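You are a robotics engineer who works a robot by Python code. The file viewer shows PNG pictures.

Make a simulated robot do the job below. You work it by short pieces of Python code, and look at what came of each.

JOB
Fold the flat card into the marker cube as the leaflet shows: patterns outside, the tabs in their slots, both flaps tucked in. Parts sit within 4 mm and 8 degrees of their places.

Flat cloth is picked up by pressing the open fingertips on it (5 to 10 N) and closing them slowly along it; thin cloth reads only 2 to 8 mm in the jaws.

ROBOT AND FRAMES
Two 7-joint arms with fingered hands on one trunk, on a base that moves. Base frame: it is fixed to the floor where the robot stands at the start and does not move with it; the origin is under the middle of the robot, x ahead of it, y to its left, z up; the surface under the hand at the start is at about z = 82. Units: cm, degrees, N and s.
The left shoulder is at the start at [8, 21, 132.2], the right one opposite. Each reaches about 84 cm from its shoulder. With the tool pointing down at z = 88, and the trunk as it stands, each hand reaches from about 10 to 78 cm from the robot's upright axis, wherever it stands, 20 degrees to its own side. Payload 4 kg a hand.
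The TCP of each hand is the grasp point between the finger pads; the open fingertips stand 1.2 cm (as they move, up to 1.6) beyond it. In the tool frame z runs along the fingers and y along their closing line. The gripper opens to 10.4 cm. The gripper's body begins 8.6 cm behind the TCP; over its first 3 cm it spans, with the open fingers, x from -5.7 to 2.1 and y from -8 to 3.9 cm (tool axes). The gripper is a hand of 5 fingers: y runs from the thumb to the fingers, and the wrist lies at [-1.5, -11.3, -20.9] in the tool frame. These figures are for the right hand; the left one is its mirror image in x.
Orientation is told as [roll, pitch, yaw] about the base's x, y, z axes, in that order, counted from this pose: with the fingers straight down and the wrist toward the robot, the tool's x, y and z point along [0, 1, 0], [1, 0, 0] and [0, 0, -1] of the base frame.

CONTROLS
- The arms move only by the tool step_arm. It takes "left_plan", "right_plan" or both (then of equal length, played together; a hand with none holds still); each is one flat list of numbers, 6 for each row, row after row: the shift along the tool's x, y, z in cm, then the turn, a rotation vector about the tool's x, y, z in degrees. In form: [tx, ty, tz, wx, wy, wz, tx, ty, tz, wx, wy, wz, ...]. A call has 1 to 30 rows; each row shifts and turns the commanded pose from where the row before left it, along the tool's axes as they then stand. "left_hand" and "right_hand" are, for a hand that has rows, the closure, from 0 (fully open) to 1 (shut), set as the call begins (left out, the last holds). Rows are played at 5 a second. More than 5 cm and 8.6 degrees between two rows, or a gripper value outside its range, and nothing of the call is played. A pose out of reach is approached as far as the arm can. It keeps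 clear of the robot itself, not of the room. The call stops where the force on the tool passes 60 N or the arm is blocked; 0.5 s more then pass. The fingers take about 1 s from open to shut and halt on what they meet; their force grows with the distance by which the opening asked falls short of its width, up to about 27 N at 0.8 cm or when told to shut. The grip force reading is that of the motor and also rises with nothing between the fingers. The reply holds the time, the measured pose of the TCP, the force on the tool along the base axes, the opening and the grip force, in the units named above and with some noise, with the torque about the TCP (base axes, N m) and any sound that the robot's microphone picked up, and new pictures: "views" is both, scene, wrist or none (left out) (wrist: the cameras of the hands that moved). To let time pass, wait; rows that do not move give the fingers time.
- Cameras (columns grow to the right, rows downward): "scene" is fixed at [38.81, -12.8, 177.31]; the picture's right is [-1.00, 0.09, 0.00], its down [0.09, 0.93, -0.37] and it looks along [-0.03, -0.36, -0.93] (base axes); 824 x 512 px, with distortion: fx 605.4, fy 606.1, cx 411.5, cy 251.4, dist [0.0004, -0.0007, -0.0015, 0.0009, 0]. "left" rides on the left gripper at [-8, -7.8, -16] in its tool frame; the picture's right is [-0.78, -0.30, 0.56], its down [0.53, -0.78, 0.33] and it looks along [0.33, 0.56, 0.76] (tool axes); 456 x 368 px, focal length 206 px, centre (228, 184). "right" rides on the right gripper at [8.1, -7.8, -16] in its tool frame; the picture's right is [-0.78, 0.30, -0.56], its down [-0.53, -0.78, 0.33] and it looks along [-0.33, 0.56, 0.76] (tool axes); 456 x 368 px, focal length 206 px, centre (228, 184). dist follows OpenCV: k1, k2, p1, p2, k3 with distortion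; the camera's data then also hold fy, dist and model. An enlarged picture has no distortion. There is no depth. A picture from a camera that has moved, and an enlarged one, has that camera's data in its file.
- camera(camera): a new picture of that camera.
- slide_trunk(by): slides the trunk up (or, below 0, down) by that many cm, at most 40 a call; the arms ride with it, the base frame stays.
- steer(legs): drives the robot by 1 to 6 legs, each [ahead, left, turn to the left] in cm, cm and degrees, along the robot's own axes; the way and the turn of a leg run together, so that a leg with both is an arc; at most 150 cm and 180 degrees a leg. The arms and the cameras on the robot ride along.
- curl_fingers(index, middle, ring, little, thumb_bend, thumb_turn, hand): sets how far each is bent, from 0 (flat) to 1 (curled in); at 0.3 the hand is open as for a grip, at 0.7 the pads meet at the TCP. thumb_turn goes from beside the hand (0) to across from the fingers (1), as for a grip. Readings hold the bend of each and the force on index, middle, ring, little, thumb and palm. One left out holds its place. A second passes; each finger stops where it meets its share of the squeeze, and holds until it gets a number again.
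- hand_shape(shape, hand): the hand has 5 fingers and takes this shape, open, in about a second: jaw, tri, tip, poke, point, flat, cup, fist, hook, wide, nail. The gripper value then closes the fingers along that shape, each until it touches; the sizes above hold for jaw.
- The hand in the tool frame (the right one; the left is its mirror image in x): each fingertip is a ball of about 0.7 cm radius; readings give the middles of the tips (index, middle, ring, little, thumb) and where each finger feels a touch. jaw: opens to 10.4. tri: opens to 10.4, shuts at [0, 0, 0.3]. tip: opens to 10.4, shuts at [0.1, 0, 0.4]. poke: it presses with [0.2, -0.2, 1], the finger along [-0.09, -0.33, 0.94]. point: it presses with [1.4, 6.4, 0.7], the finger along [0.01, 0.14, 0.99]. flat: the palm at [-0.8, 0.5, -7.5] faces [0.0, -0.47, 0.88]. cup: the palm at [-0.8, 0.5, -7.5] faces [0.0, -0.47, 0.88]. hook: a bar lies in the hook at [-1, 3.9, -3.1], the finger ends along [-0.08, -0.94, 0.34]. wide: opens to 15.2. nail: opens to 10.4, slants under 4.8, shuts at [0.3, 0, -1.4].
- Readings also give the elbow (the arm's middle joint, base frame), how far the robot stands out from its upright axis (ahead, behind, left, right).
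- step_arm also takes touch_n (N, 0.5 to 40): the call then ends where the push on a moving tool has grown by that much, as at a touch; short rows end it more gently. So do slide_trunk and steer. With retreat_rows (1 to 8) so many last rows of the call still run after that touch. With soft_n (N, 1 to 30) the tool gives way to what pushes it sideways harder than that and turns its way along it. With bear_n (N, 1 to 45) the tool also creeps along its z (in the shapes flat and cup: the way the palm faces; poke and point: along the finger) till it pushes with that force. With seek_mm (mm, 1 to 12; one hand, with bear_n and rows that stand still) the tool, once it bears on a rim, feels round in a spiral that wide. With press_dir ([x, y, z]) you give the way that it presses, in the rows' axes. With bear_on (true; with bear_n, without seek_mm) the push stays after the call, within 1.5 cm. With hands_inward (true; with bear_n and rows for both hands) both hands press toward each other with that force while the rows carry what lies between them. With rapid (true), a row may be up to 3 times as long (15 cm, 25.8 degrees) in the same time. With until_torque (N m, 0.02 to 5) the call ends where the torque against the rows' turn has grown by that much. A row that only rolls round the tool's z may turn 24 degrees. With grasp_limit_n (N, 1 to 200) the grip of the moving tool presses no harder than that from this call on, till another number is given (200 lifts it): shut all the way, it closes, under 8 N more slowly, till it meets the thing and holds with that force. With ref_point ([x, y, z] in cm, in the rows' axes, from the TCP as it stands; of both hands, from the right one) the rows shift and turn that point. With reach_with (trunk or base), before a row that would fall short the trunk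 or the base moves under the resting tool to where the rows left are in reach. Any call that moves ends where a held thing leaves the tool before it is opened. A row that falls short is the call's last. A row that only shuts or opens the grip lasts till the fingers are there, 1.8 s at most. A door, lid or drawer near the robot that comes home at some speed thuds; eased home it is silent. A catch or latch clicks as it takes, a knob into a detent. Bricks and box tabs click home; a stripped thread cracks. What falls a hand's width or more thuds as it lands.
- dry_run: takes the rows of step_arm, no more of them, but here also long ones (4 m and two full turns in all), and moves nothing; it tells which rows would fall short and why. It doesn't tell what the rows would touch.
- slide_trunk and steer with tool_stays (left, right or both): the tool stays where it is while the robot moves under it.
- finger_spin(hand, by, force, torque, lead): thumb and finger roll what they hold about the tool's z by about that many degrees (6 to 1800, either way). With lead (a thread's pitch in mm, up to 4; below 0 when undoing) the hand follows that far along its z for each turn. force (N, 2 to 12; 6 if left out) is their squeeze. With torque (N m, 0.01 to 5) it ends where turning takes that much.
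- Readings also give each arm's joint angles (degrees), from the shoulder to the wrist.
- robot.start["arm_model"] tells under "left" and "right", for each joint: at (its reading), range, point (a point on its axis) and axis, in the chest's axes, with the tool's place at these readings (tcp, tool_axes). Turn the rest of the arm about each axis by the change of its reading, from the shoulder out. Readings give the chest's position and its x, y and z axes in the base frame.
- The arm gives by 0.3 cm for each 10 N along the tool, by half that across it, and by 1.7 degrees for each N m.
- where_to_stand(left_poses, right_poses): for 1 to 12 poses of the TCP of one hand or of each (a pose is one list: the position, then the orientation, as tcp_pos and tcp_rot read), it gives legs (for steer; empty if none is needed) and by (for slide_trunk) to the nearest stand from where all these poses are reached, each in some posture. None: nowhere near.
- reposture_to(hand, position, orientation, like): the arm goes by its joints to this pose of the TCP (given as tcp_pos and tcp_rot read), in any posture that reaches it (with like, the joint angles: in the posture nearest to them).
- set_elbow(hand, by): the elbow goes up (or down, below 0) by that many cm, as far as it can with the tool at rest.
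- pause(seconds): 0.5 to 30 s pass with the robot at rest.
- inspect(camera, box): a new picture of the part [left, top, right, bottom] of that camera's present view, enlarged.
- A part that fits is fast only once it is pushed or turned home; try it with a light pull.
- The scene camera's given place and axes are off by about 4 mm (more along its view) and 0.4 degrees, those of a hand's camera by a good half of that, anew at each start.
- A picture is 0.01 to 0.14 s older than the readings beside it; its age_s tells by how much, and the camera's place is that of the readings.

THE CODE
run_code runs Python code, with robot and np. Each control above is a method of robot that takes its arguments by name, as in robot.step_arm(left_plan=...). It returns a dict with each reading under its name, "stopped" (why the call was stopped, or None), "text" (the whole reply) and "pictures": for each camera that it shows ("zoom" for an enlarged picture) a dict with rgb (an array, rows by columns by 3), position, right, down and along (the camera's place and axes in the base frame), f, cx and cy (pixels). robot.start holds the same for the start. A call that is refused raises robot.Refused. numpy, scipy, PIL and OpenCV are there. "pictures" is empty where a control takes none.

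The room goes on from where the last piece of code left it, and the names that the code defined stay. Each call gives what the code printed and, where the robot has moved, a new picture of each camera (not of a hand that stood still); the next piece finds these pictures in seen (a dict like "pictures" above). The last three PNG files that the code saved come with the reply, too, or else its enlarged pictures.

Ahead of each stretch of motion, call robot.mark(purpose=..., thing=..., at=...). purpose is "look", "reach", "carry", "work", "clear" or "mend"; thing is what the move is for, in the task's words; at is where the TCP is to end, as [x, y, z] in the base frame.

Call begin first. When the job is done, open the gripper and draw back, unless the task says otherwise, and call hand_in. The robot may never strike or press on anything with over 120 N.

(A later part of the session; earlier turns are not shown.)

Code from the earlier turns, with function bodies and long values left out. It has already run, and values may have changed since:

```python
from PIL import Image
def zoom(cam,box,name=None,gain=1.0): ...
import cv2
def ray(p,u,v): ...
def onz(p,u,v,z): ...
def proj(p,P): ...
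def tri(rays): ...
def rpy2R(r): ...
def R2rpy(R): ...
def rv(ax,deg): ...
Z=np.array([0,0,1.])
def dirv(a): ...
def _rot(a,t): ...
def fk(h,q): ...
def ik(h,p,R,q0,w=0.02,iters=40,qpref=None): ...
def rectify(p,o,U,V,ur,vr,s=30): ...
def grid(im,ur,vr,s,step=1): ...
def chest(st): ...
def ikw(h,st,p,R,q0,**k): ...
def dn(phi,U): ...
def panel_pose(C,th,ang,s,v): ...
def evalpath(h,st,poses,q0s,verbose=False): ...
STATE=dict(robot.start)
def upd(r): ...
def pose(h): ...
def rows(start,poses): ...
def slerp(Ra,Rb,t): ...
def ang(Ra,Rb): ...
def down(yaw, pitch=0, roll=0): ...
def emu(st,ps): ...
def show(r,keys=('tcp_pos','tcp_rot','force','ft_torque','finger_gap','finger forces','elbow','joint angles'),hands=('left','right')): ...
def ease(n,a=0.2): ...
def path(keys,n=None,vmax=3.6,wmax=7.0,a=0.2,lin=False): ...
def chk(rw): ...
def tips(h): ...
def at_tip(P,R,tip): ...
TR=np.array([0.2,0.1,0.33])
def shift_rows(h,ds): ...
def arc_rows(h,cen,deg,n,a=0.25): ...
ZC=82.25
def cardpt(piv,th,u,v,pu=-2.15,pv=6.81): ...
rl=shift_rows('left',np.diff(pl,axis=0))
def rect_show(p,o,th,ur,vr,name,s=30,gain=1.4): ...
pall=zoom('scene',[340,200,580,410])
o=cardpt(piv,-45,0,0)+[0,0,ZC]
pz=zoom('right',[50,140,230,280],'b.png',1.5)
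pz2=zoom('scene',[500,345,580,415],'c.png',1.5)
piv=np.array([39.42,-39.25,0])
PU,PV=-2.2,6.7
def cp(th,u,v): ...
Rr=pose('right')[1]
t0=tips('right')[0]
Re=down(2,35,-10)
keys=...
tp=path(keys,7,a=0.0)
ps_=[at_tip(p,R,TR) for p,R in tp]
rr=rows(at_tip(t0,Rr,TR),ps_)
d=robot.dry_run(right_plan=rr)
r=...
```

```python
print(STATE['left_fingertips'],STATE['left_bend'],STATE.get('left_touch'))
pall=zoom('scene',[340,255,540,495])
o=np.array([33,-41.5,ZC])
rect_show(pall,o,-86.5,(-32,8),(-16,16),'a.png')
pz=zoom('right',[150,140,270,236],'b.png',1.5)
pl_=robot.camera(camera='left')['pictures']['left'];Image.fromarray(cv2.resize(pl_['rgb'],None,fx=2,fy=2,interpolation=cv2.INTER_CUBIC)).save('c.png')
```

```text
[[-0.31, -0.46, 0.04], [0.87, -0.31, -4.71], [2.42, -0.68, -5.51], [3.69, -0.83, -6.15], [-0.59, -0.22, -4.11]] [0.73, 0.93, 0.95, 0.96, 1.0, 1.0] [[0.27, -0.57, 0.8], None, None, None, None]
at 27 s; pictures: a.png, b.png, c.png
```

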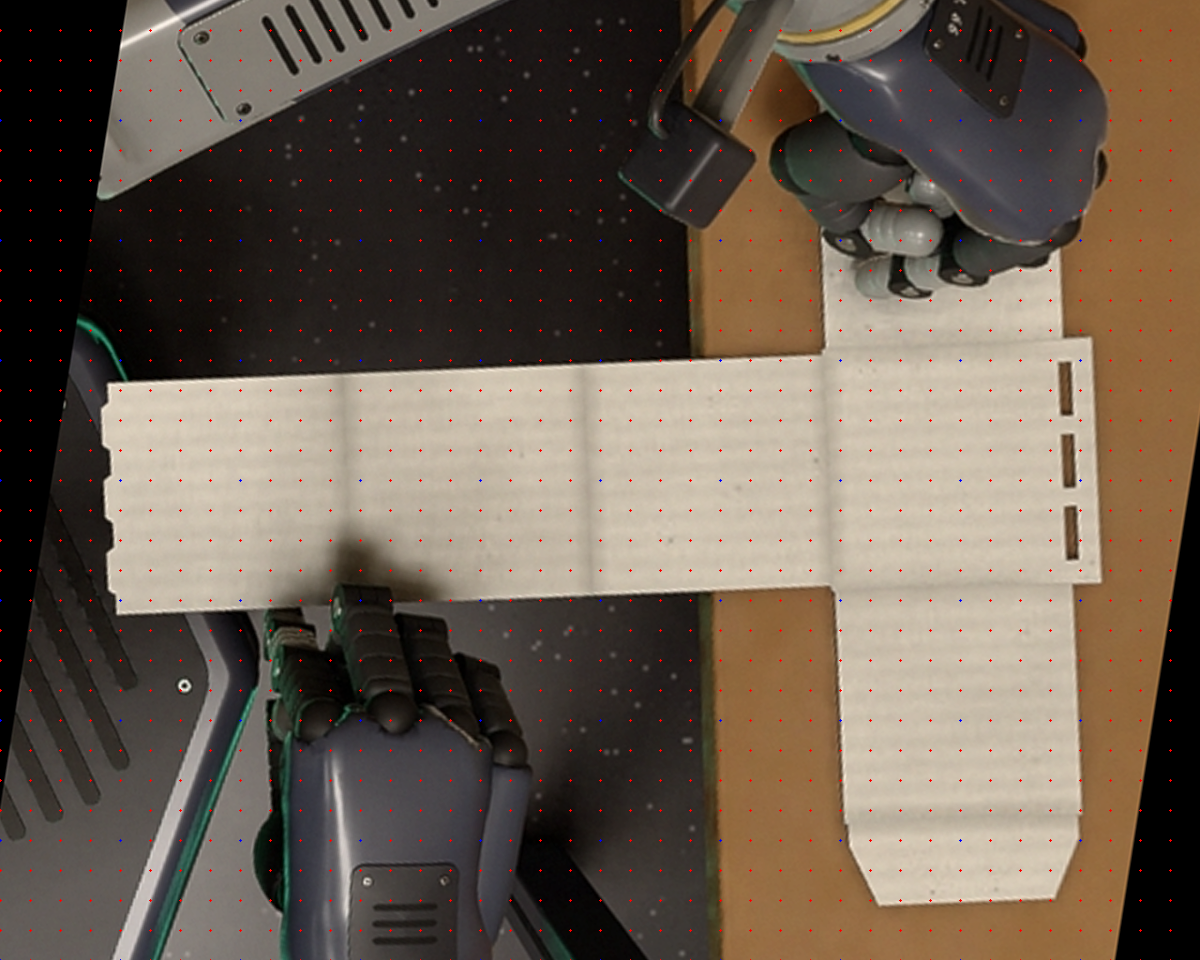

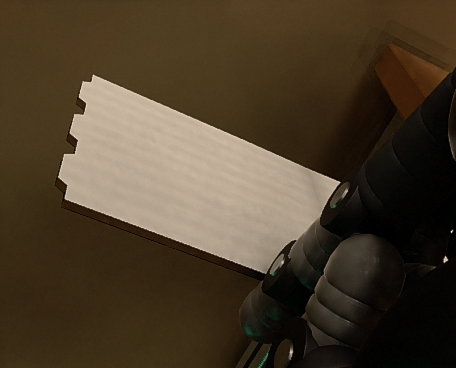

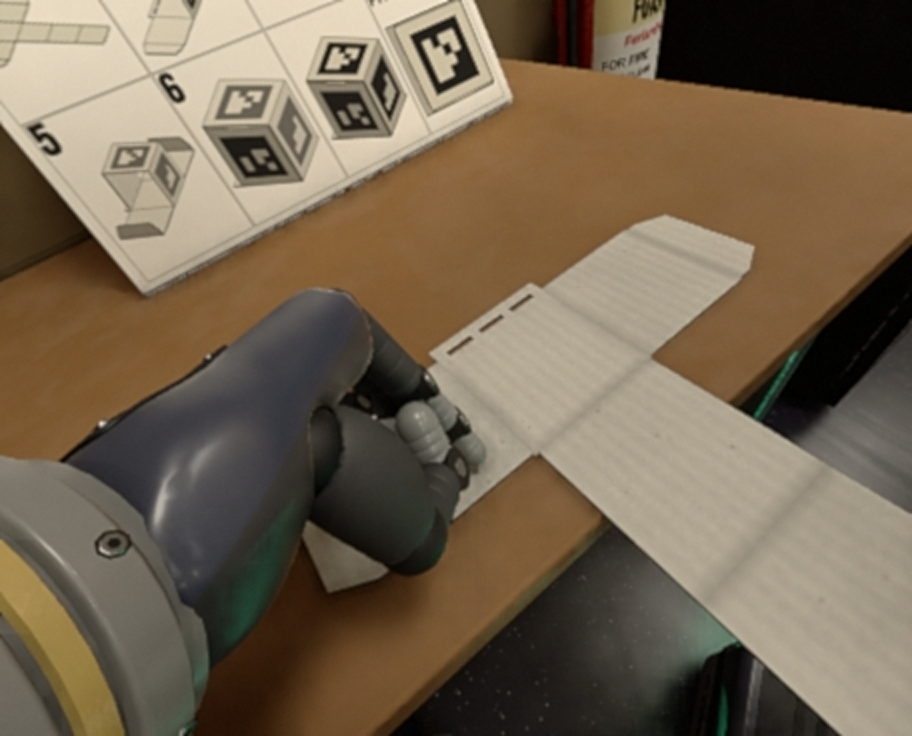

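```python
def pxw(o,th,ur,vr,s,px,py): return np.array(o)+(ur[0]+px/s)*dirv(th)+(vr[1]-py/s)*dirv(th+90)
for a,b in [((93,75),(108,383)),((63,201),(117,615))]:
    P=pxw(o,-86.5,(-32,8),(-16,16),30,*b);print(tri([ray(pz,*a),ray(pall,*proj(pall,P))]))
C=np.array([33.44,-41.07,82.15]);th=-84.25;U=dirv(th);V=dirv(th+90)
SP,VP=5.2,-1.9
def rpose(a,s=None,v=None):
    p,d,n,V_=panel_pose(C,th,a,SP if s is None else s,VP if v is None else v);return p,np.c_[d,n,V_]
g=rpose((0,0))
pre=(g[0]-5.0*V,g[1])
p0=pose('right')
k1=path([p0,(p0[0]-2.2*V+0.8*U+[0,0,0.2],slerp(p0[1],g[1],0.25)),pre],10)
fold=[rpose((a,0)) for a in range(10,111,20)]+[rpose((90,a)) for a in range(0,116,23)]
d=robot.dry_run(right_plan=rows(p0,k1+[g]+fold));print(d['text'])
rr=rows(p0,k1);print(chk(rr))
if 'every row' in d['text']:
    robot.mark(purpose='work',thing='flat card',at=STATE['left_tcp_pos'])
    r=robot.step_arm(left_plan=[0]*18,bear_n=7,bear_on=True,press_dir=[float(x) for x in pose('left')[1].T@(-Z)]);show(r,hands=['left'])
    robot.mark(purpose='reach',thing='strip of the card',at=[float(x) for x in pre[0]])
    r=robot.step_arm(right_plan=rr);show(r)
    r=robot.hand_shape(shape='tri',hand='right');print(r['text']);upd(r)
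```

```text
(array([ 34.5 , -13.03,  82.5 ]), [0.07, 0.07])
(array([ 26.83, -13.83,  82.55]), [0.1, 0.1])
every row is in reach
right fingertips at the last pose, as now bent (base frame): [[31.8, -42.2, 88.0], [26.8, -41.6, 88.6], [25.9, -40.4, 89.6], [25.2, -39.5, 90.2], [27.6, -42.9, 88.0]]
(10, np.float64(1.19), np.float64(6.45))
t 27.8 stopped None {"left joints allow a turn about the tool's z of": [80.0, -180.0], 'robot x, y, heading': [13.74, 3.46, -60.9], 'chest position': [14.04, 3.67, 121.36]}
  left {'tcp_pos': [39.94, -38.91, 82.9], 'tcp_rot': [-25.3, -7.3, -104.4], 'force': [0.5, -1.1, 5.8], 'ft_torque': [0.02, 0.01, 0.0], 'finger_gap': 0.0, 'finger forces': [5.0, 0.0, 0.0, 0.0, 0.1, 0.0], 'elbow': [38.58, -2.71, 92.91], 'joint angles': [-12.6, 23.5, 13.0, 76.3, 41.9, -80.9, -36.6]}
t 30.3 stopped None {"right joints allow a turn about the tool's z of": [60.0, -10.0], 'robot x, y, heading': [13.74, 3.46, -60.9], 'chest position': [14.04, 3.68, 121.3]}
  left {'tcp_pos': [39.97, -38.93, 82.86], 'tcp_rot': [-25.3, -7.3, -104.4], 'force': [0.6, -0.4, 7.6], 'ft_torque': [0.04, 0.01, 0.03], 'finger_gap': 0.0, 'finger forces': [7.4, 0.0, 0.0, 0.0, 0.0, 0.1], 'elbow': [38.84, -3.08, 93.07], 'joint angles': [-12.6, 23.6, 13.0, 76.2, 41.8, -80.9, -36.6]}
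  right {'tcp_pos': [24.95, -24.63, 82.21], 'tcp_rot': [-60.5, -90.0, 65.9], 'force': [0.9, 0.2, 0.5], 'ft_torque': [0.0, 0.01, 0.01], 'finger_gap': 0.02, 'finger forces': [0.0, 0.0, 0.1, 0.1, 0.0, 0.0], 'elbow': [-1.2, -7.24, 91.86], 'joint angles': [24.6, -8.2, -9.0, 50.3, 120.4, -111.1, -135.0]}
t: 31.2
left_tcp_pos: [39.99, -38.86, 82.89]
left_tcp_rot: [-25.3, -7.4, -104.4]
left_force: [0.6, 1.3, 7.8]
left_still pressing with: 7
left_ft_torque: [0.06, -0.01, 0.01]
left_finger_gap: 0.0
left_gripper_force: 0.0
left_shape: poke
left_bend: [0.74, 0.93, 0.95, 0.96, 1.0, 1.0]
left_finger forces: [7.5, 0.0, 0.0, 0.0, 0.0, 0.1]
left_fingertips: [[-0.4, -0.77, -0.09], [0.87, -0.31, -4.71], [2.42, -0.68, -5.51], [3.69, -0.83, -6.15], [-0.59, -0.22, -4.11]]
left_touch: [[0.07, -0.74, 0.66], -, -, -, -]
left_joint angles: [-12.5, 23.6, 13.0, 76.3, 41.8, -81.0, -36.6]
left_elbow: [38.84, -3.08, 93.07]
right_tcp_pos: [24.95, -24.62, 82.22]
right_tcp_rot: [-22.4, -89.8, 27.9]
right_force: [0.1, -0.2, -0.1]
right_ft_torque: [0.01, 0.01, -0.02]
right_finger_gap: 9.34
right_gripper_force: 0.0
right_shape: tri
right_bend: [0.31, 0.35, 0.95, 0.96, 0.36, 0.98]
right_finger forces: [0.1, 0.1, 0.1, 0.0, 0.0, 0.1]
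right_fingertips: [[0.69, 5.64, 0.38], [-0.89, 5.21, 0.51], [-2.54, -0.72, -5.52], [-3.65, -0.82, -6.09], [-0.04, -5.7, 0.21]]
right_joint angles: [24.6, -8.3, -8.9, 50.4, 120.3, -111.0, -134.9]
right_elbow: [-1.2, -7.24, 91.86]
trunk travel left (down, up): [-58.7, 25.3]
robot x, y, heading: [13.74, 3.46, -60.9]
stands out: [57.6, 27.0, 28.7, 29.6]
chest position: [14.03, 3.72, 121.3]
chest axes: [[0.4867, -0.8736, -0.0008], [0.8736, 0.4867, 0.0], [0.0004, -0.0007, 1.0]]
at 31 s; pictures: scene, right
```

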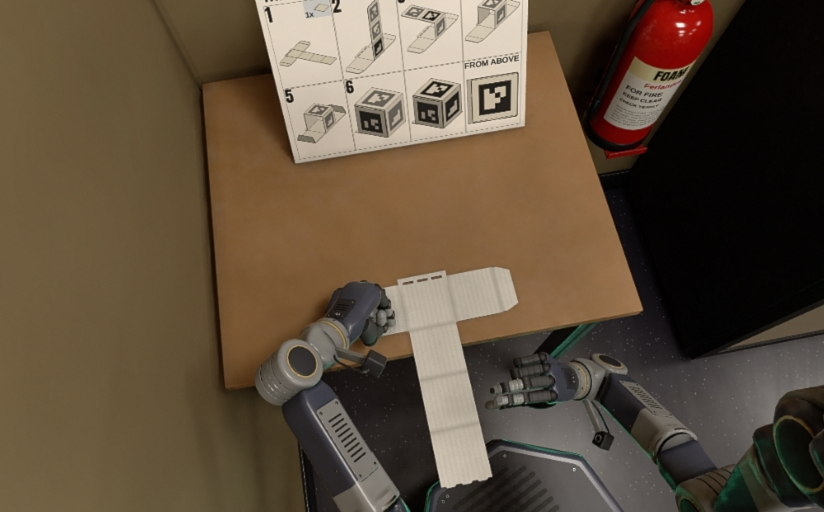

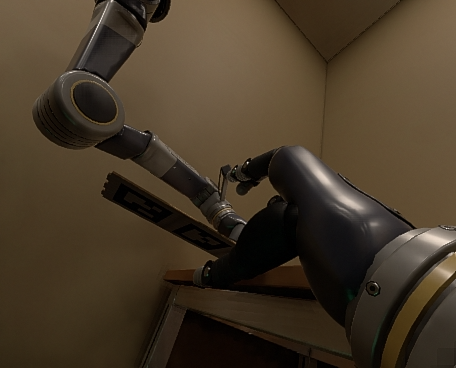

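```python
def darkblobs(im,mask=None):
    a=im.astype(float);m=((a[...,0]-a[...,2])/(a.sum(2)+1)>0.13).astype(np.uint8)
    n,lab,st,cen_=cv2.connectedComponentsWithStats(m);return st[1:],cen_[1:]
def measure_slots(p,C,th,s=40):
    ur,vr=(-6,7),(-6,6);im=rectify(p,np.r_[C[:2],ZC],dirv(th),dirv(th+90),ur,vr,s)
    st,cn=darkblobs(im);out=[]
    for a,c in zip(st,cn):
        if 0.25*s*s<a[4]<1.1*s*s and a[3]>1.3*s and a[2]<0.9*s: out.append([ur[0]+c[0]/s,vr[1]-c[1]/s])
    return np.array(out),im
pall=zoom('scene',[340,255,540,495])
sl,im=measure_slots(pall,C,th);print(sl)
rect_show(pall,np.r_[C[:2],ZC],th,(-30,8),(-16,16),'a.png')
print(robot.pause(seconds=0.5)['left_fingertips'][0] if False else '')
```

```text
[[ 3.69  2.61]
 [ 3.7   0.2 ]
 [ 3.71 -2.21]]
at 31 s; pictures: a.png
```

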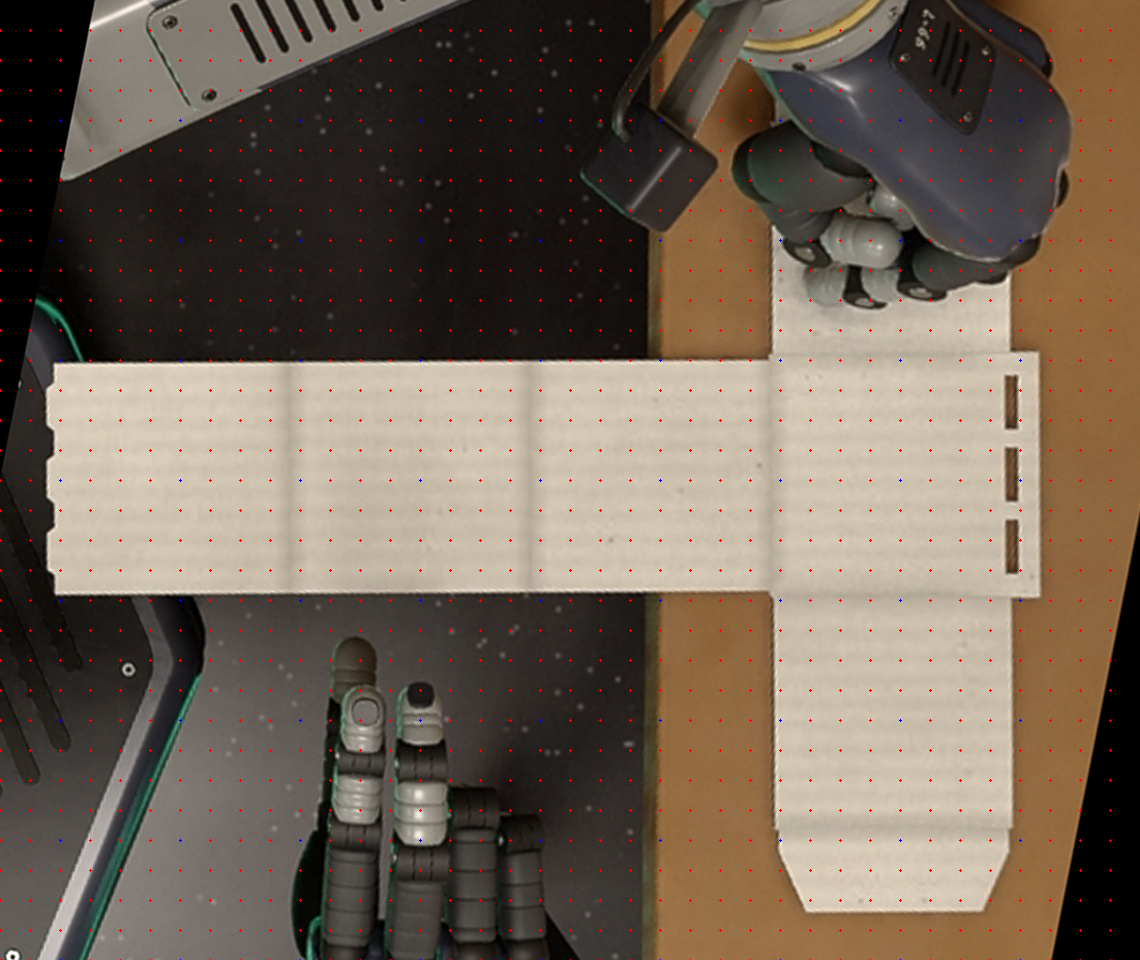

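```python
def overlay(p,pts=[],lines=[],name='a.png',gain=1.4,scale=1,balls=[]):
    im=np.clip(p['rgb'].astype(float)*gain,0,255).astype(np.uint8)
    if scale!=1: im=cv2.resize(im,None,fx=scale,fy=scale,interpolation=cv2.INTER_CUBIC)
    def q(P): return tuple(int(round(x)) for x in ((proj(p,P)+0.5)*scale-0.5)*16)
    for P in pts: cv2.circle(im,q(P),32,(255,0,0),-1,cv2.LINE_AA,4)
    for P in balls:
        rad=0.7*p['f']/((P-p['position'])@p['along'])*scale
        cv2.circle(im,q(P),int(rad*16),(0,255,0),1,cv2.LINE_AA,4)
    for a,b in lines: cv2.line(im,q(a),q(b),(255,0,0),1,cv2.LINE_AA,4)
    Image.fromarray(im).save(name)
Cs=C-0.3*U+0.18*V;ths=-83.93
def flat_lines(C,th,z=ZC):
    U=dirv(th);V=dirv(th+90);c=np.r_[C[:2],z];L=[]
    def poly(pp):
        for a,b in zip(pp,pp[1:]+pp[:1]):L.append((c+a[0]*U+a[1]*V,c+b[0]*U+b[1]*V))
    poly([(-4,-4.08),(4.95,-4.08),(4.95,4.08),(-4,4.08)])
    for v in(-2.4,0,2.4):poly([(3.79,v-.9),(4.21,v-.9),(4.21,v+.9),(3.79,v+.9)])
    poly([(-4,-3.82),(-27.9,-3.82),(-27.9,3.82),(-4,3.82)])
    for s in(1,-1):poly([(-3.95,4*s),(-3.95,11.8*s),(-3.85,12.5*s),(-2.92,14.52*s),(2.92,14.52*s),(3.85,12.5*s),(3.95,11.8*s),(3.95,4*s)])
    return L
pa=zoom('scene',[370,300,530,420]);overlay(pa,balls=[tips('left')[0]]+list(tips('right')[[0,1,4]]),lines=flat_lines(Cs,ths),name='a.png')
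pb=zoom('left',[200,95,400,260]);overlay(pb,balls=[tips('left')[0]],lines=flat_lines(Cs,ths),name='b.png',scale=2,gain=1.2)
pc=zoom('right',[90,160,250,300]);overlay(pc,balls=list(tips('right')[[4]]),lines=flat_lines(Cs,ths,82.05),name='c.png',scale=2,gain=3)
```

```text
at 31 s; pictures: a.png, b.png, c.png
```

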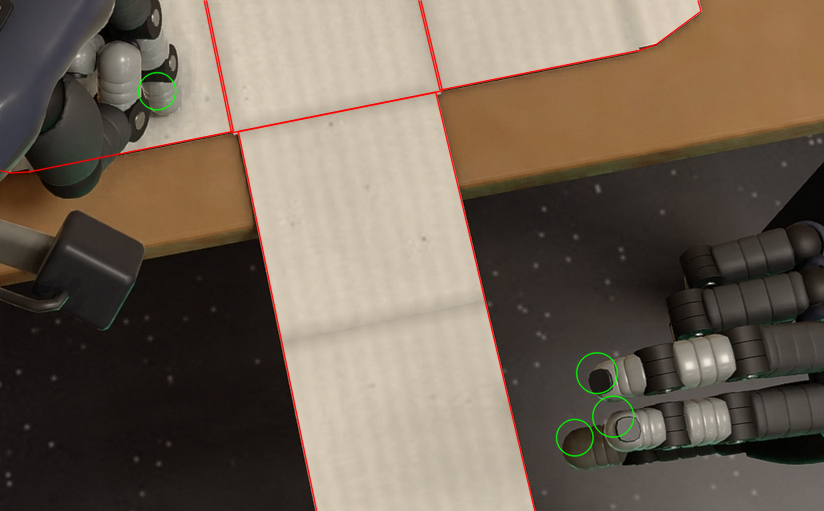

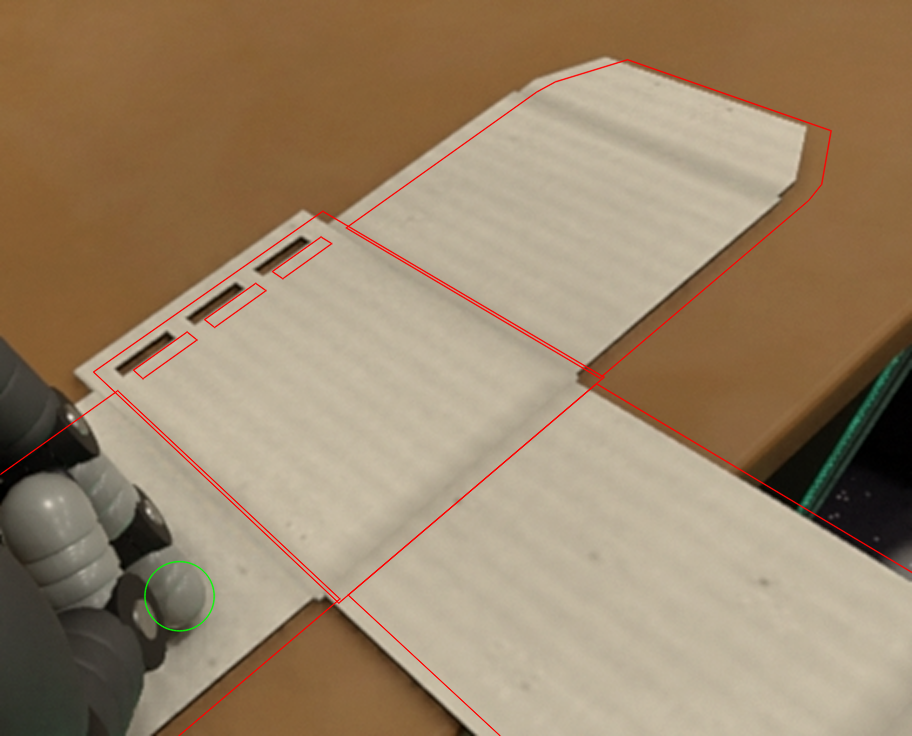

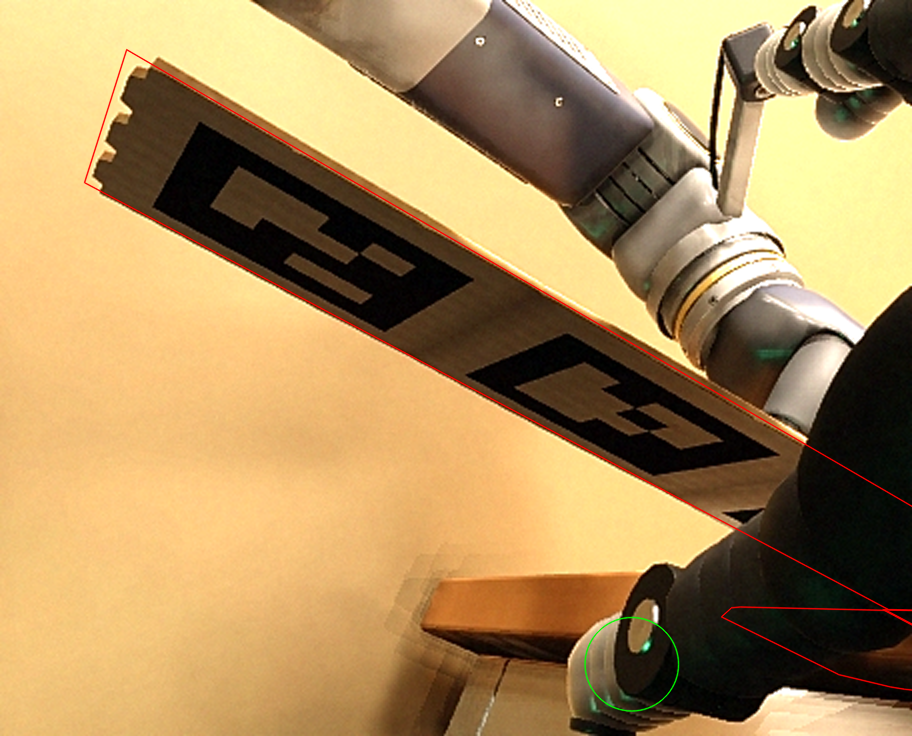

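```python
DS=np.array([0.25,-0.42,0])
def zoom(cam,box,name=None,gain=1.0):
    p=dict(robot.inspect(camera=cam,box=[int(b) for b in box])['pictures']['zoom'])
    if cam=='scene': p['position']=p['position']+DS
    if name: Image.fromarray(np.clip(p['rgb'].astype(float)*gain,0,255).astype(np.uint8)).save(name)
    return p
C=Cs+DS;th=ths;U=dirv(th);V=dirv(th+90);print(C)
g=rpose((0,0))
rr=rows(pose('right'),path([pose('right'),g],5));print(chk(rr))
robot.mark(purpose='reach',thing='strip of the card',at=[float(x) for x in g[0]])
r=robot.step_arm(right_plan=rr,right_hand=0.75);show(r,hands=['right']);print(r['right_fingertips'])
r=robot.step_arm(right_plan=[0]*18,right_hand=1.0,grasp_limit_n=20);print(r['text']);upd(r)
```

```text
[ 33.84 -41.17  82.15]
(5, np.float64(1.21), np.float64(0.14))
t 33.0 stopped None {"right joints allow a turn about the tool's z of": [170.0, -40.0], 'robot x, y, heading': [13.74, 3.46, -60.9], 'chest position': [14.05, 3.72, 121.3]}
  right {'tcp_pos': [30.13, -24.16, 81.98], 'tcp_rot': [-32.9, -90.0, 38.8], 'force': [0.5, -0.2, 0.2], 'ft_torque': [0.01, 0.02, 0.01], 'finger_gap': 2.71, 'finger forces': [0.0, 0.0, 0.0, 0.0, 0.0, 0.0], 'elbow': [-1.93, -8.98, 91.28], 'joint angles': [20.1, -4.9, -20.3, 47.3, 129.7, -102.2, -141.1]}
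[[0.93, 2.02, 0.41], [-0.9, 1.98, 0.41], [-2.54, -0.72, -5.52], [-3.65, -0.82, -6.09], [-0.03, -2.18, 0.39]]
t: 34.9
left_tcp_pos: [39.85, -38.9, 82.96]
left_tcp_rot: [-25.3, -7.4, -104.4]
left_force: [0.2, 1.3, 7.7]
left_mean force: [0.45, 1.55, 7.63]
left_still pressing with: 7
left_ft_torque: [0.06, -0.02, 0.01]
left_finger_gap: 0.0
left_gripper_force: 0.0
left_shape: poke
left_bend: [0.74, 0.93, 0.95, 0.96, 1.0, 1.0]
left_finger forces: [7.5, 0.0, 0.0, 0.0, 0.0, 0.1]
left_fingertips: [[-0.4, -0.77, -0.09], [0.87, -0.31, -4.71], [2.42, -0.68, -5.51], [3.69, -0.83, -6.15], [-0.59, -0.22, -4.11]]
left_touch: [[0.16, -0.62, 0.6], -, -, -, -]
left_joint angles: [-12.5, 23.6, 13.0, 76.3, 41.8, -81.0, -36.6]
left_elbow: [38.84, -3.08, 93.07]
right_tcp_pos: [29.97, -24.02, 82.13]
right_tcp_rot: [-73.6, -89.7, 79.7]
right_force: [-0.6, 1.2, 1.4]
right_mean force: [0.29, 0.09, 0.13]
right_ft_torque: [-0.06, -0.01, 0.06]
right_finger_gap: 0.03
right_gripper_force: 20.3
right_shape: tri
right_bend: [0.7, 0.71, 0.98, 1.0, 0.7, 1.0]
right_finger forces: [9.5, 11.9, 0.1, 0.0, 19.8, 0.0]
right_fingertips: [[0.72, 0.36, 0.35], [-1.41, 0.51, 0.32], [-2.55, -0.64, -6.03], [-3.48, -0.71, -6.65], [-0.06, -0.65, 0.16]]
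right_touch: [[0.65, 0.0, 0.41], [-1.44, 0.13, 0.24], -, -, [-0.1, -0.17, 0.19]]
right_joint angles: [20.1, -4.8, -20.5, 47.2, 129.8, -102.3, -141.3]
right_elbow: [-1.97, -8.93, 91.37]
right joints allow a turn about the tool's z of: [170.0, -40.0]
trunk travel left (down, up): [-58.7, 25.3]
robot x, y, heading: [13.74, 3.46, -60.9]
stands out: [57.6, 27.0, 28.7, 29.3]
chest position: [14.06, 3.85, 121.21]
chest axes: [[0.4867, -0.8736, -0.0006], [0.8736, 0.4867, -0.0001], [0.0004, -0.0005, 1.0]]
at 35 s; pictures: scene, right
```

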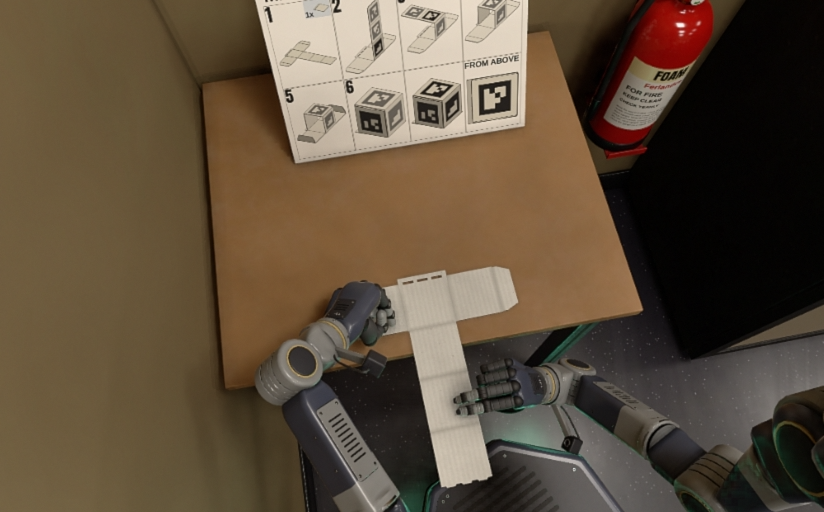

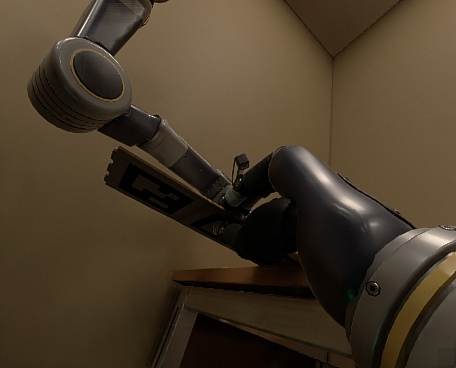

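```python
def angs(a0,a1,n,a=0.2): 
    a0=np.array(a0,float);a1=np.array(a1,float);return [a0+(a1-a0)*e for e in ease(n,a)]
cur=(0,0)
def rfold(to,n,hold=0,**k):
    global cur
    ps_=[rpose(a) for a in angs(cur,to,n)]
    rr=rows(rpose(cur),ps_)+[0]*(6*hold)
    robot.mark(purpose='work',thing='strip of the card',at=[float(x) for x in ps_[-1][0]])
    r=robot.step_arm(right_plan=rr,**k);cur=to;show(r)
    print('  aim',ps_[-1][0],'rot err',ang(ps_[-1][1],pose('right')[1]),'tips',r['right_fingertips'],'L',r['left_fingertips'][0],r.get('right_mean force'),r.get('left_mean force'))
    return r
r=rfold((45,0),9)
```

```text
t 37.2 stopped None {"right joints allow a turn about the tool's z of": [60.0, -120.0], 'robot x, y, heading': [13.74, 3.46, -60.9], 'chest position': [14.05, 3.79, 121.19]}
  left {'tcp_pos': [39.79, -39.0, 83.07], 'tcp_rot': [-25.3, -7.4, -104.5], 'force': [-0.2, -0.9, 6.4], 'ft_torque': [0.02, 0.0, 0.0], 'finger_gap': 0.0, 'finger forces': [5.5, 0.0, 0.1, 0.0, 0.0, 0.1], 'elbow': [38.84, -3.08, 93.07], 'joint angles': [-12.5, 23.6, 13.0, 76.2, 41.9, -80.9, -36.6]}
  right {'tcp_pos': [30.58, -27.97, 91.35], 'tcp_rot': [90.2, -44.9, -83.8], 'force': [-0.3, 0.5, -0.5], 'ft_torque': [0.02, 0.05, -0.04], 'finger_gap': 0.03, 'finger forces': [12.1, 8.1, 0.0, 0.0, 21.1, 0.1], 'elbow': [-3.33, 1.08, 94.95], 'joint angles': [20.2, -25.4, -16.2, 85.7, 132.1, -66.6, -89.8]}
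  aim [ 30.54 -28.12  91.48] rot err 0.3219276825017662 tips [[1.33, 0.25, 0.31], [-1.07, 0.37, 0.42], [-2.49, -0.41, -6.6], [-3.7, -0.44, -7.1], [0.04, -0.79, 0.37]] L [-0.4, -0.77, -0.09] None None
at 37 s; pictures: scene, right
```

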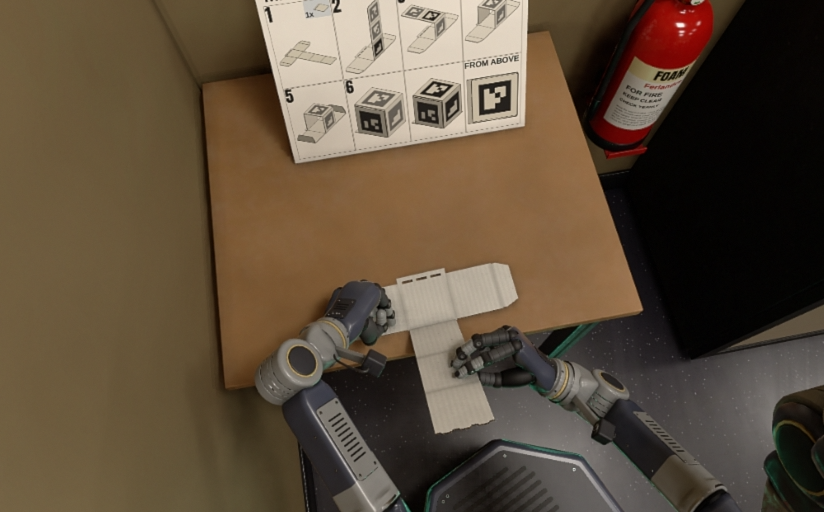

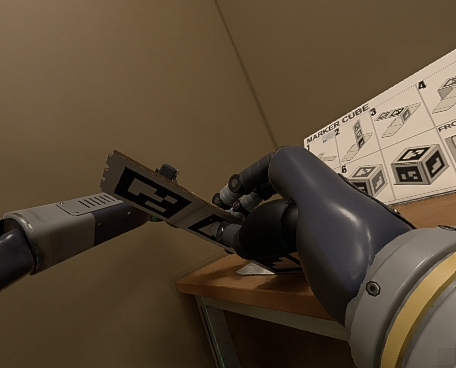

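```python
def card_model(C,th,c=(0,0,0),wl=(0,0),wr=(0,0),Rb=None):
    B=rv(Z,th) if Rb is None else Rb
    M={}
    def W(p): return np.array(C)+B@np.array(p,float)
    M['base']=[W([u,v,0]) for u,v in[(-4,-4.08),(4.95,-4.08),(4.95,4.08),(-4,4.08)]]
    for i,v in enumerate((-2.4,0,2.4)):M['s%d'%i]=[W([u,w,0.1]) for u,w in[(3.79,v-.9),(4.21,v-.9),(4.21,v+.9),(3.79,v+.9)]]
    p=np.array([-4,0,0.]);phi=0;ex=np.array([1.,0,0]);ey=np.array([0,1.,0])
    for i,a in enumerate(c):
        phi+=a;d,n=dn(phi,ex);L=8 if i<2 else 7.88
        if i<2: M['p%d'%(i+1)]=[W(p-3.82*ey),W(p+L*d-3.82*ey),W(p+L*d+3.82*ey),W(p+3.82*ey)]
        else:
            pts=[(0,-3.82),(L,-3.82)]
            for v in(-2.4,0,2.4):pts+=[(L,v-0.8),(L+.24,v-0.55),(L+.24,v+0.55),(L,v+0.8)]
            pts+=[(L,3.82),(0,3.82)];M['p3']=[W(p+s*d+v*ey) for s,v in pts]
        M['m%d'%(i+1)]=[W(p+s*d+v*ey-0.1*n) for s,v in[(1.2,-2.8),(6.8,-2.8),(6.8,2.8),(1.2,2.8)]]
        p=p+8*d
    for nme,s,(w,f) in(('L',1,wl),('R',-1,wr)):
        p=4*s*ey;d,n=dn(w,-s*ey);q=p+7.72*d
        M['w'+nme]=[W(p-3.95*ex),W(q-3.95*ex),W(q+3.95*ex),W(p+3.95*ex)]
        d2,n2=dn(w+f,-s*ey)
        M['f'+nme]=[W(q+a*d2+u*ex) for a,u in[(0,-3.85),(0.8,-3.85),(2.8,-2.92),(2.8,2.92),(0.8,3.85),(0,3.85)]]
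    return M
def mlines(M,skip=('m',)):
    L=[]
    for k,pp in M.items():
        if k.startswith(skip):continue
        L+=list(zip(pp,pp[1:]+pp[:1]))
    return L
M=card_model(C,th,(45,0,0))
pa=zoom('scene',[330,250,590,445]);overlay(pa,lines=mlines(M),name='a.png')
pb=zoom('left',[180,80,456,302]);overlay(pb,lines=mlines(M),name='b.png',scale=2,gain=1.2)
pc=zoom('right',[90,130,320,300]);overlay(pc,lines=mlines(M,('s',)),name='c.png',scale=2,gain=2.2)
```

```text
at 37 s; pictures: a.png, b.png, c.png
```

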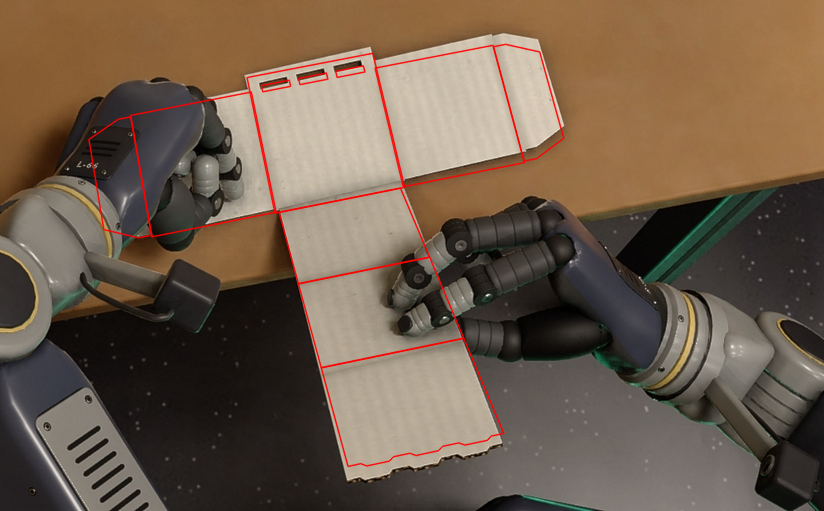

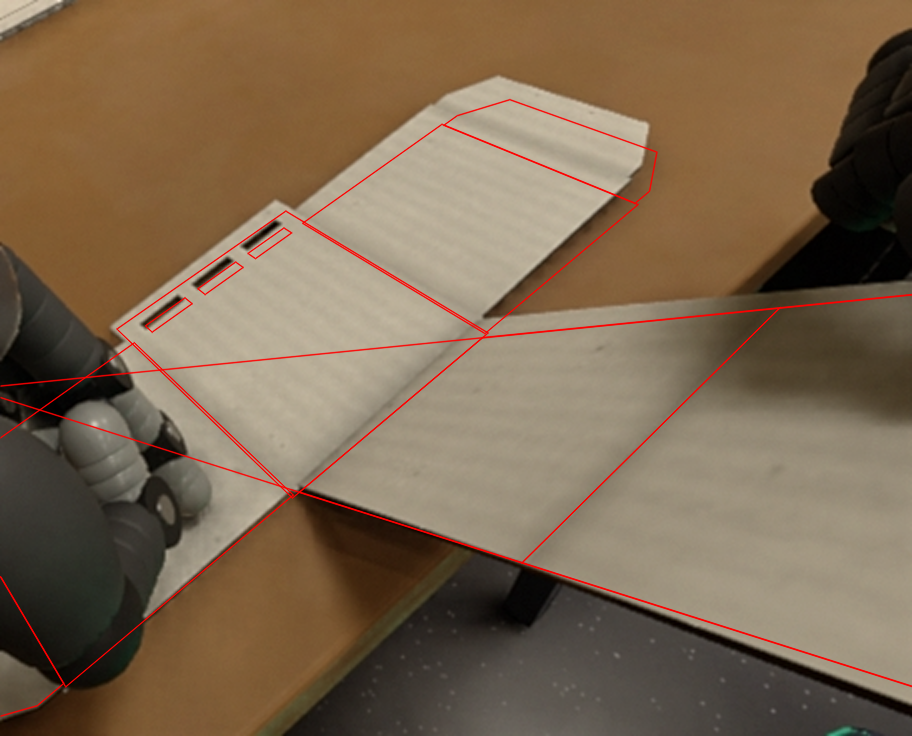

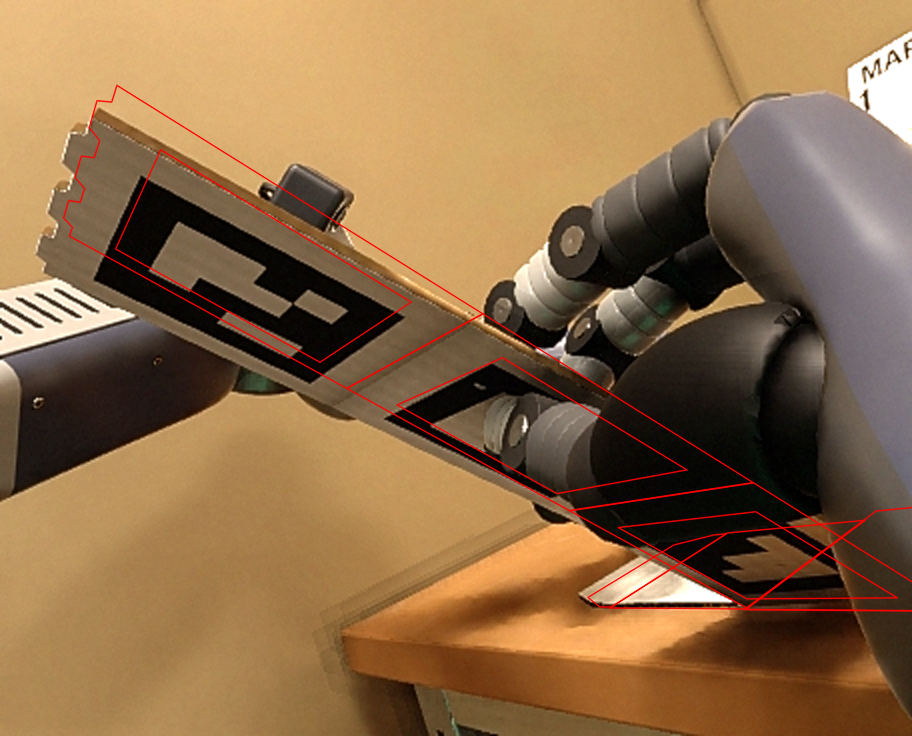

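```python
r=rfold((90,0),9,hold=3)
print({k:v for k,v in r.items() if 'mean' in k},r['right_touch'])
M=card_model(C,th,(90,0,0))
pa=zoom('scene',[330,215,590,410]);overlay(pa,lines=mlines(M),name='a.png')
def visl(p,L): return [(a,b) for a,b in L if (a-p['position'])@p['along']>2 and (b-p['position'])@p['along']>2]
pb=zoom('left',[180,40,456,262]);overlay(pb,lines=visl(pb,mlines(M)),name='b.png',scale=2,gain=1.2)
pc=zoom('right',[90,130,320,300]);overlay(pc,lines=mlines(M,('s',)),name='c.png',scale=2,gain=2.2)
```

```text
t 39.7 stopped None {"right joints allow a turn about the tool's z of": [0.0, 0.0], 'robot x, y, heading': [13.74, 3.46, -60.9], 'chest position': [14.05, 3.74, 121.28]}
  left {'tcp_pos': [39.78, -38.99, 83.09], 'tcp_rot': [-25.3, -7.4, -104.5], 'force': [-0.2, -0.9, 7.2], 'ft_torque': [0.02, -0.01, -0.03], 'finger_gap': 0.0, 'finger forces': [7.5, 0.0, 0.1, 0.0, 0.0, 0.0], 'elbow': [38.82, -2.6, 93.13], 'joint angles': [-12.5, 23.5, 13.0, 76.2, 41.9, -80.9, -36.7]}
  right {'tcp_pos': [31.38, -37.21, 95.05], 'tcp_rot': [90.1, 0.1, -83.8], 'force': [1.2, 0.6, -2.4], 'ft_torque': [0.01, 0.03, 0.01], 'finger_gap': 0.03, 'finger forces': [11.6, 8.2, 0.0, 0.0, 20.2, 0.0], 'elbow': [-7.28, -3.01, 93.95], 'joint angles': [-3.0, -20.1, -1.1, 106.2, 97.6, -26.3, -8.9]}
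  aim [ 31.53 -37.4   95.35] rot err 0.19203463125486603 tips [[1.06, 0.46, 0.41], [-0.85, 0.48, 0.45], [-2.49, -0.41, -6.6], [-3.7, -0.44, -7.1], [0.12, -0.7, 0.3]] L [-0.4, -0.77, -0.09] [0.7, 0.58, -1.95] [-0.49, -0.71, 6.77]
{'left_mean force': [-0.49, -0.71, 6.77], 'right_mean force': [0.7, 0.58, -1.95]} [[1.03, -0.14, 0.35], [-0.9, 0.0, 0.42], None, None, [0.16, -0.27, 0.27]]
at 40 s; pictures: scene, right, a.png, b.png, c.png
```

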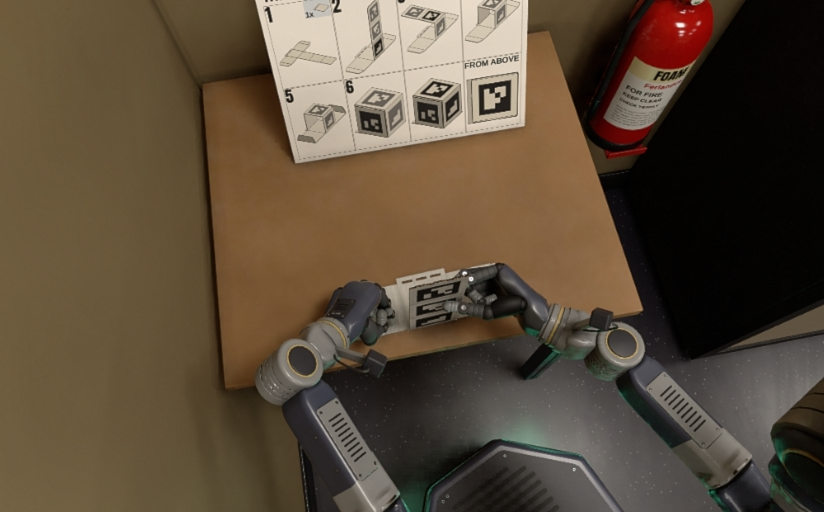

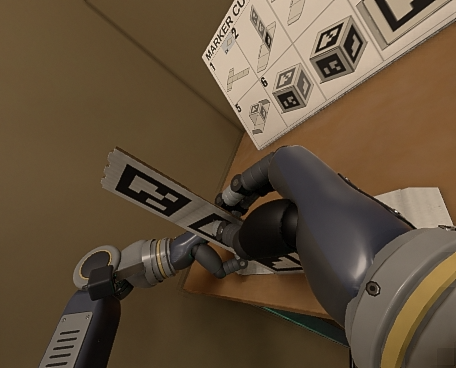

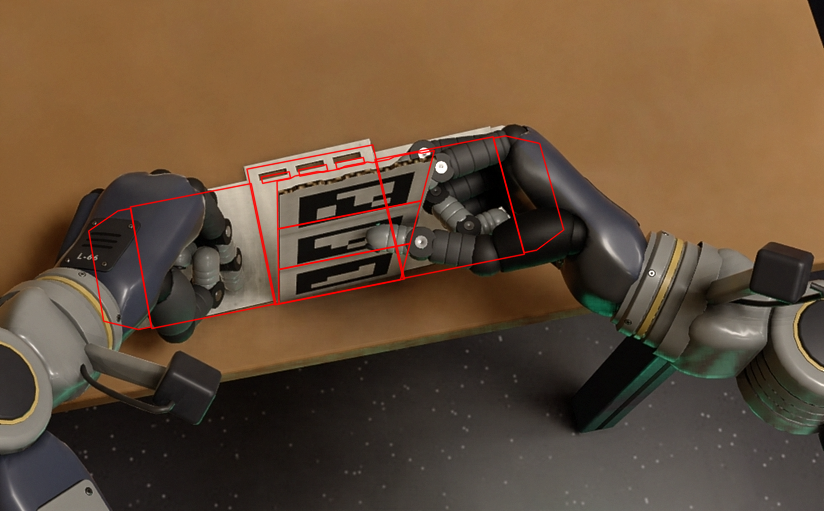

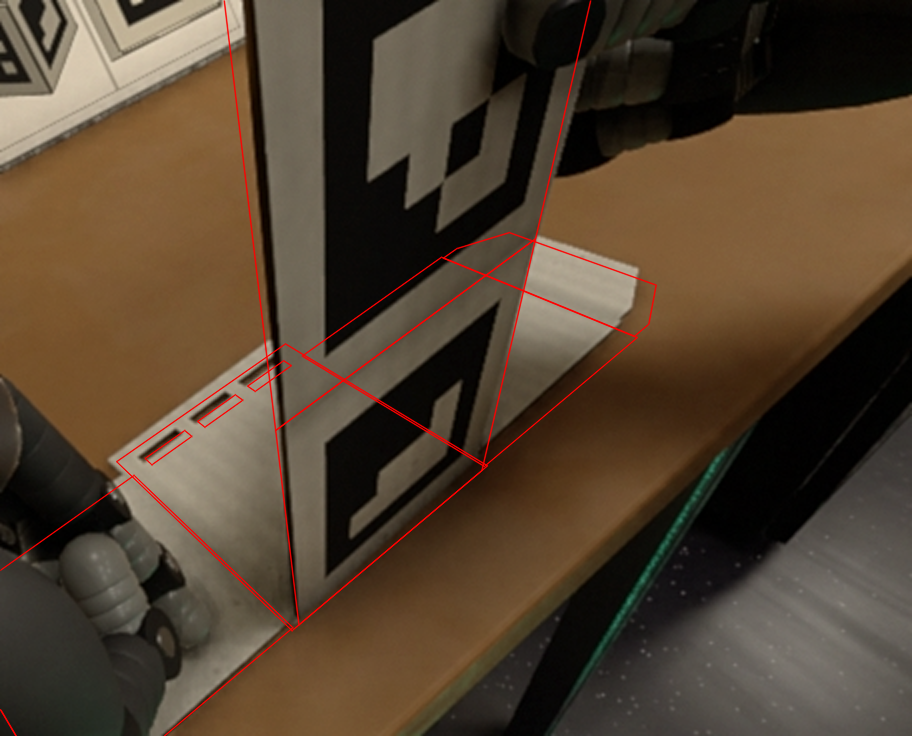

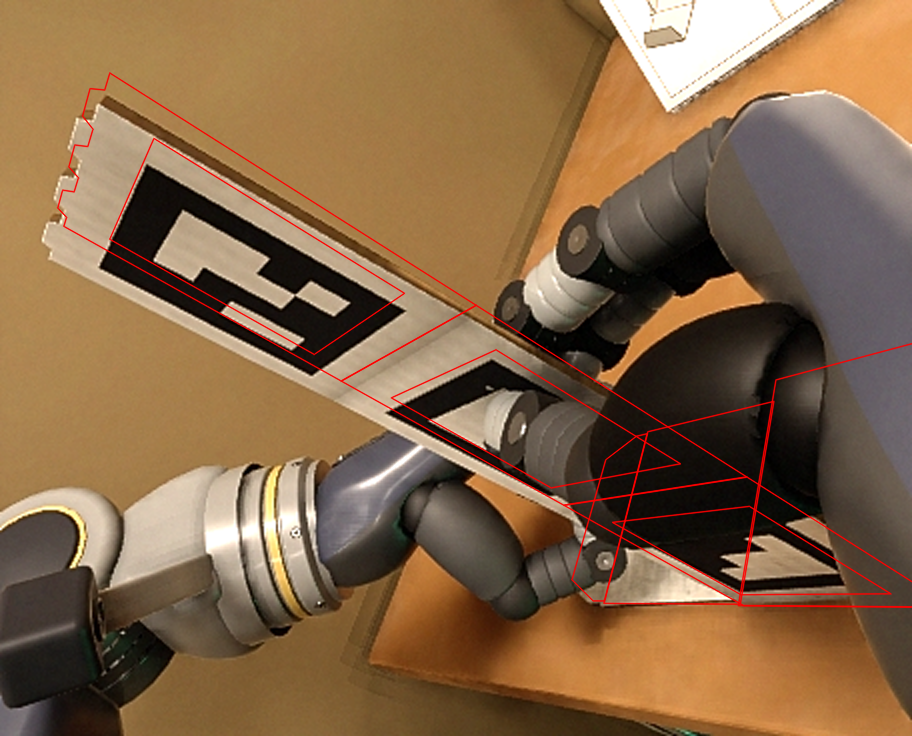

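```python
def rpath(keys,dz=(0,0),n=None,rate=6.0):
    K=np.array(keys,float);c=np.array([max(abs((b-a).sum()),np.abs(b-a).max())/rate for a,b in zip(K,K[1:])])
    s=np.r_[0,np.cumsum(c)];n=n or int(np.ceil(s[-1]/0.88));e=np.clip(ease(n,0.15),0,1)
    A=np.array([np.interp(e*s[-1],s,K[:,k]) for k in range(2)]).T
    return [(rpose(a)[0]+Z*(dz[0]+(dz[1]-dz[0])*min(1,3*t)),rpose(a)[1]) for a,t in zip(A,e)]
pa_=rpath([(90,0),(110,0),(110,0.1),(91,30),(90,50)],dz=(0,-0.25),rate=5)
pb_=rpath([(90,50),(89,111),(90,86)],dz=(-0.25,-0.25))
print(robot.dry_run(right_plan=rows(rpose(cur),pa_+pb_[::2]))['text'])
rr=rows(rpose(cur),pa_);print(chk(rr))
```

```text
every row is in reach
right fingertips at the last pose, as now bent (base frame): [[32.5, -43.5, 89.9], [32.3, -41.7, 89.6], [25.2, -40.7, 90.4], [24.5, -39.5, 90.4], [32.3, -42.5, 90.9]]
(16, np.float64(1.14), np.float64(4.91))
at 40 s; pictures: scene
```

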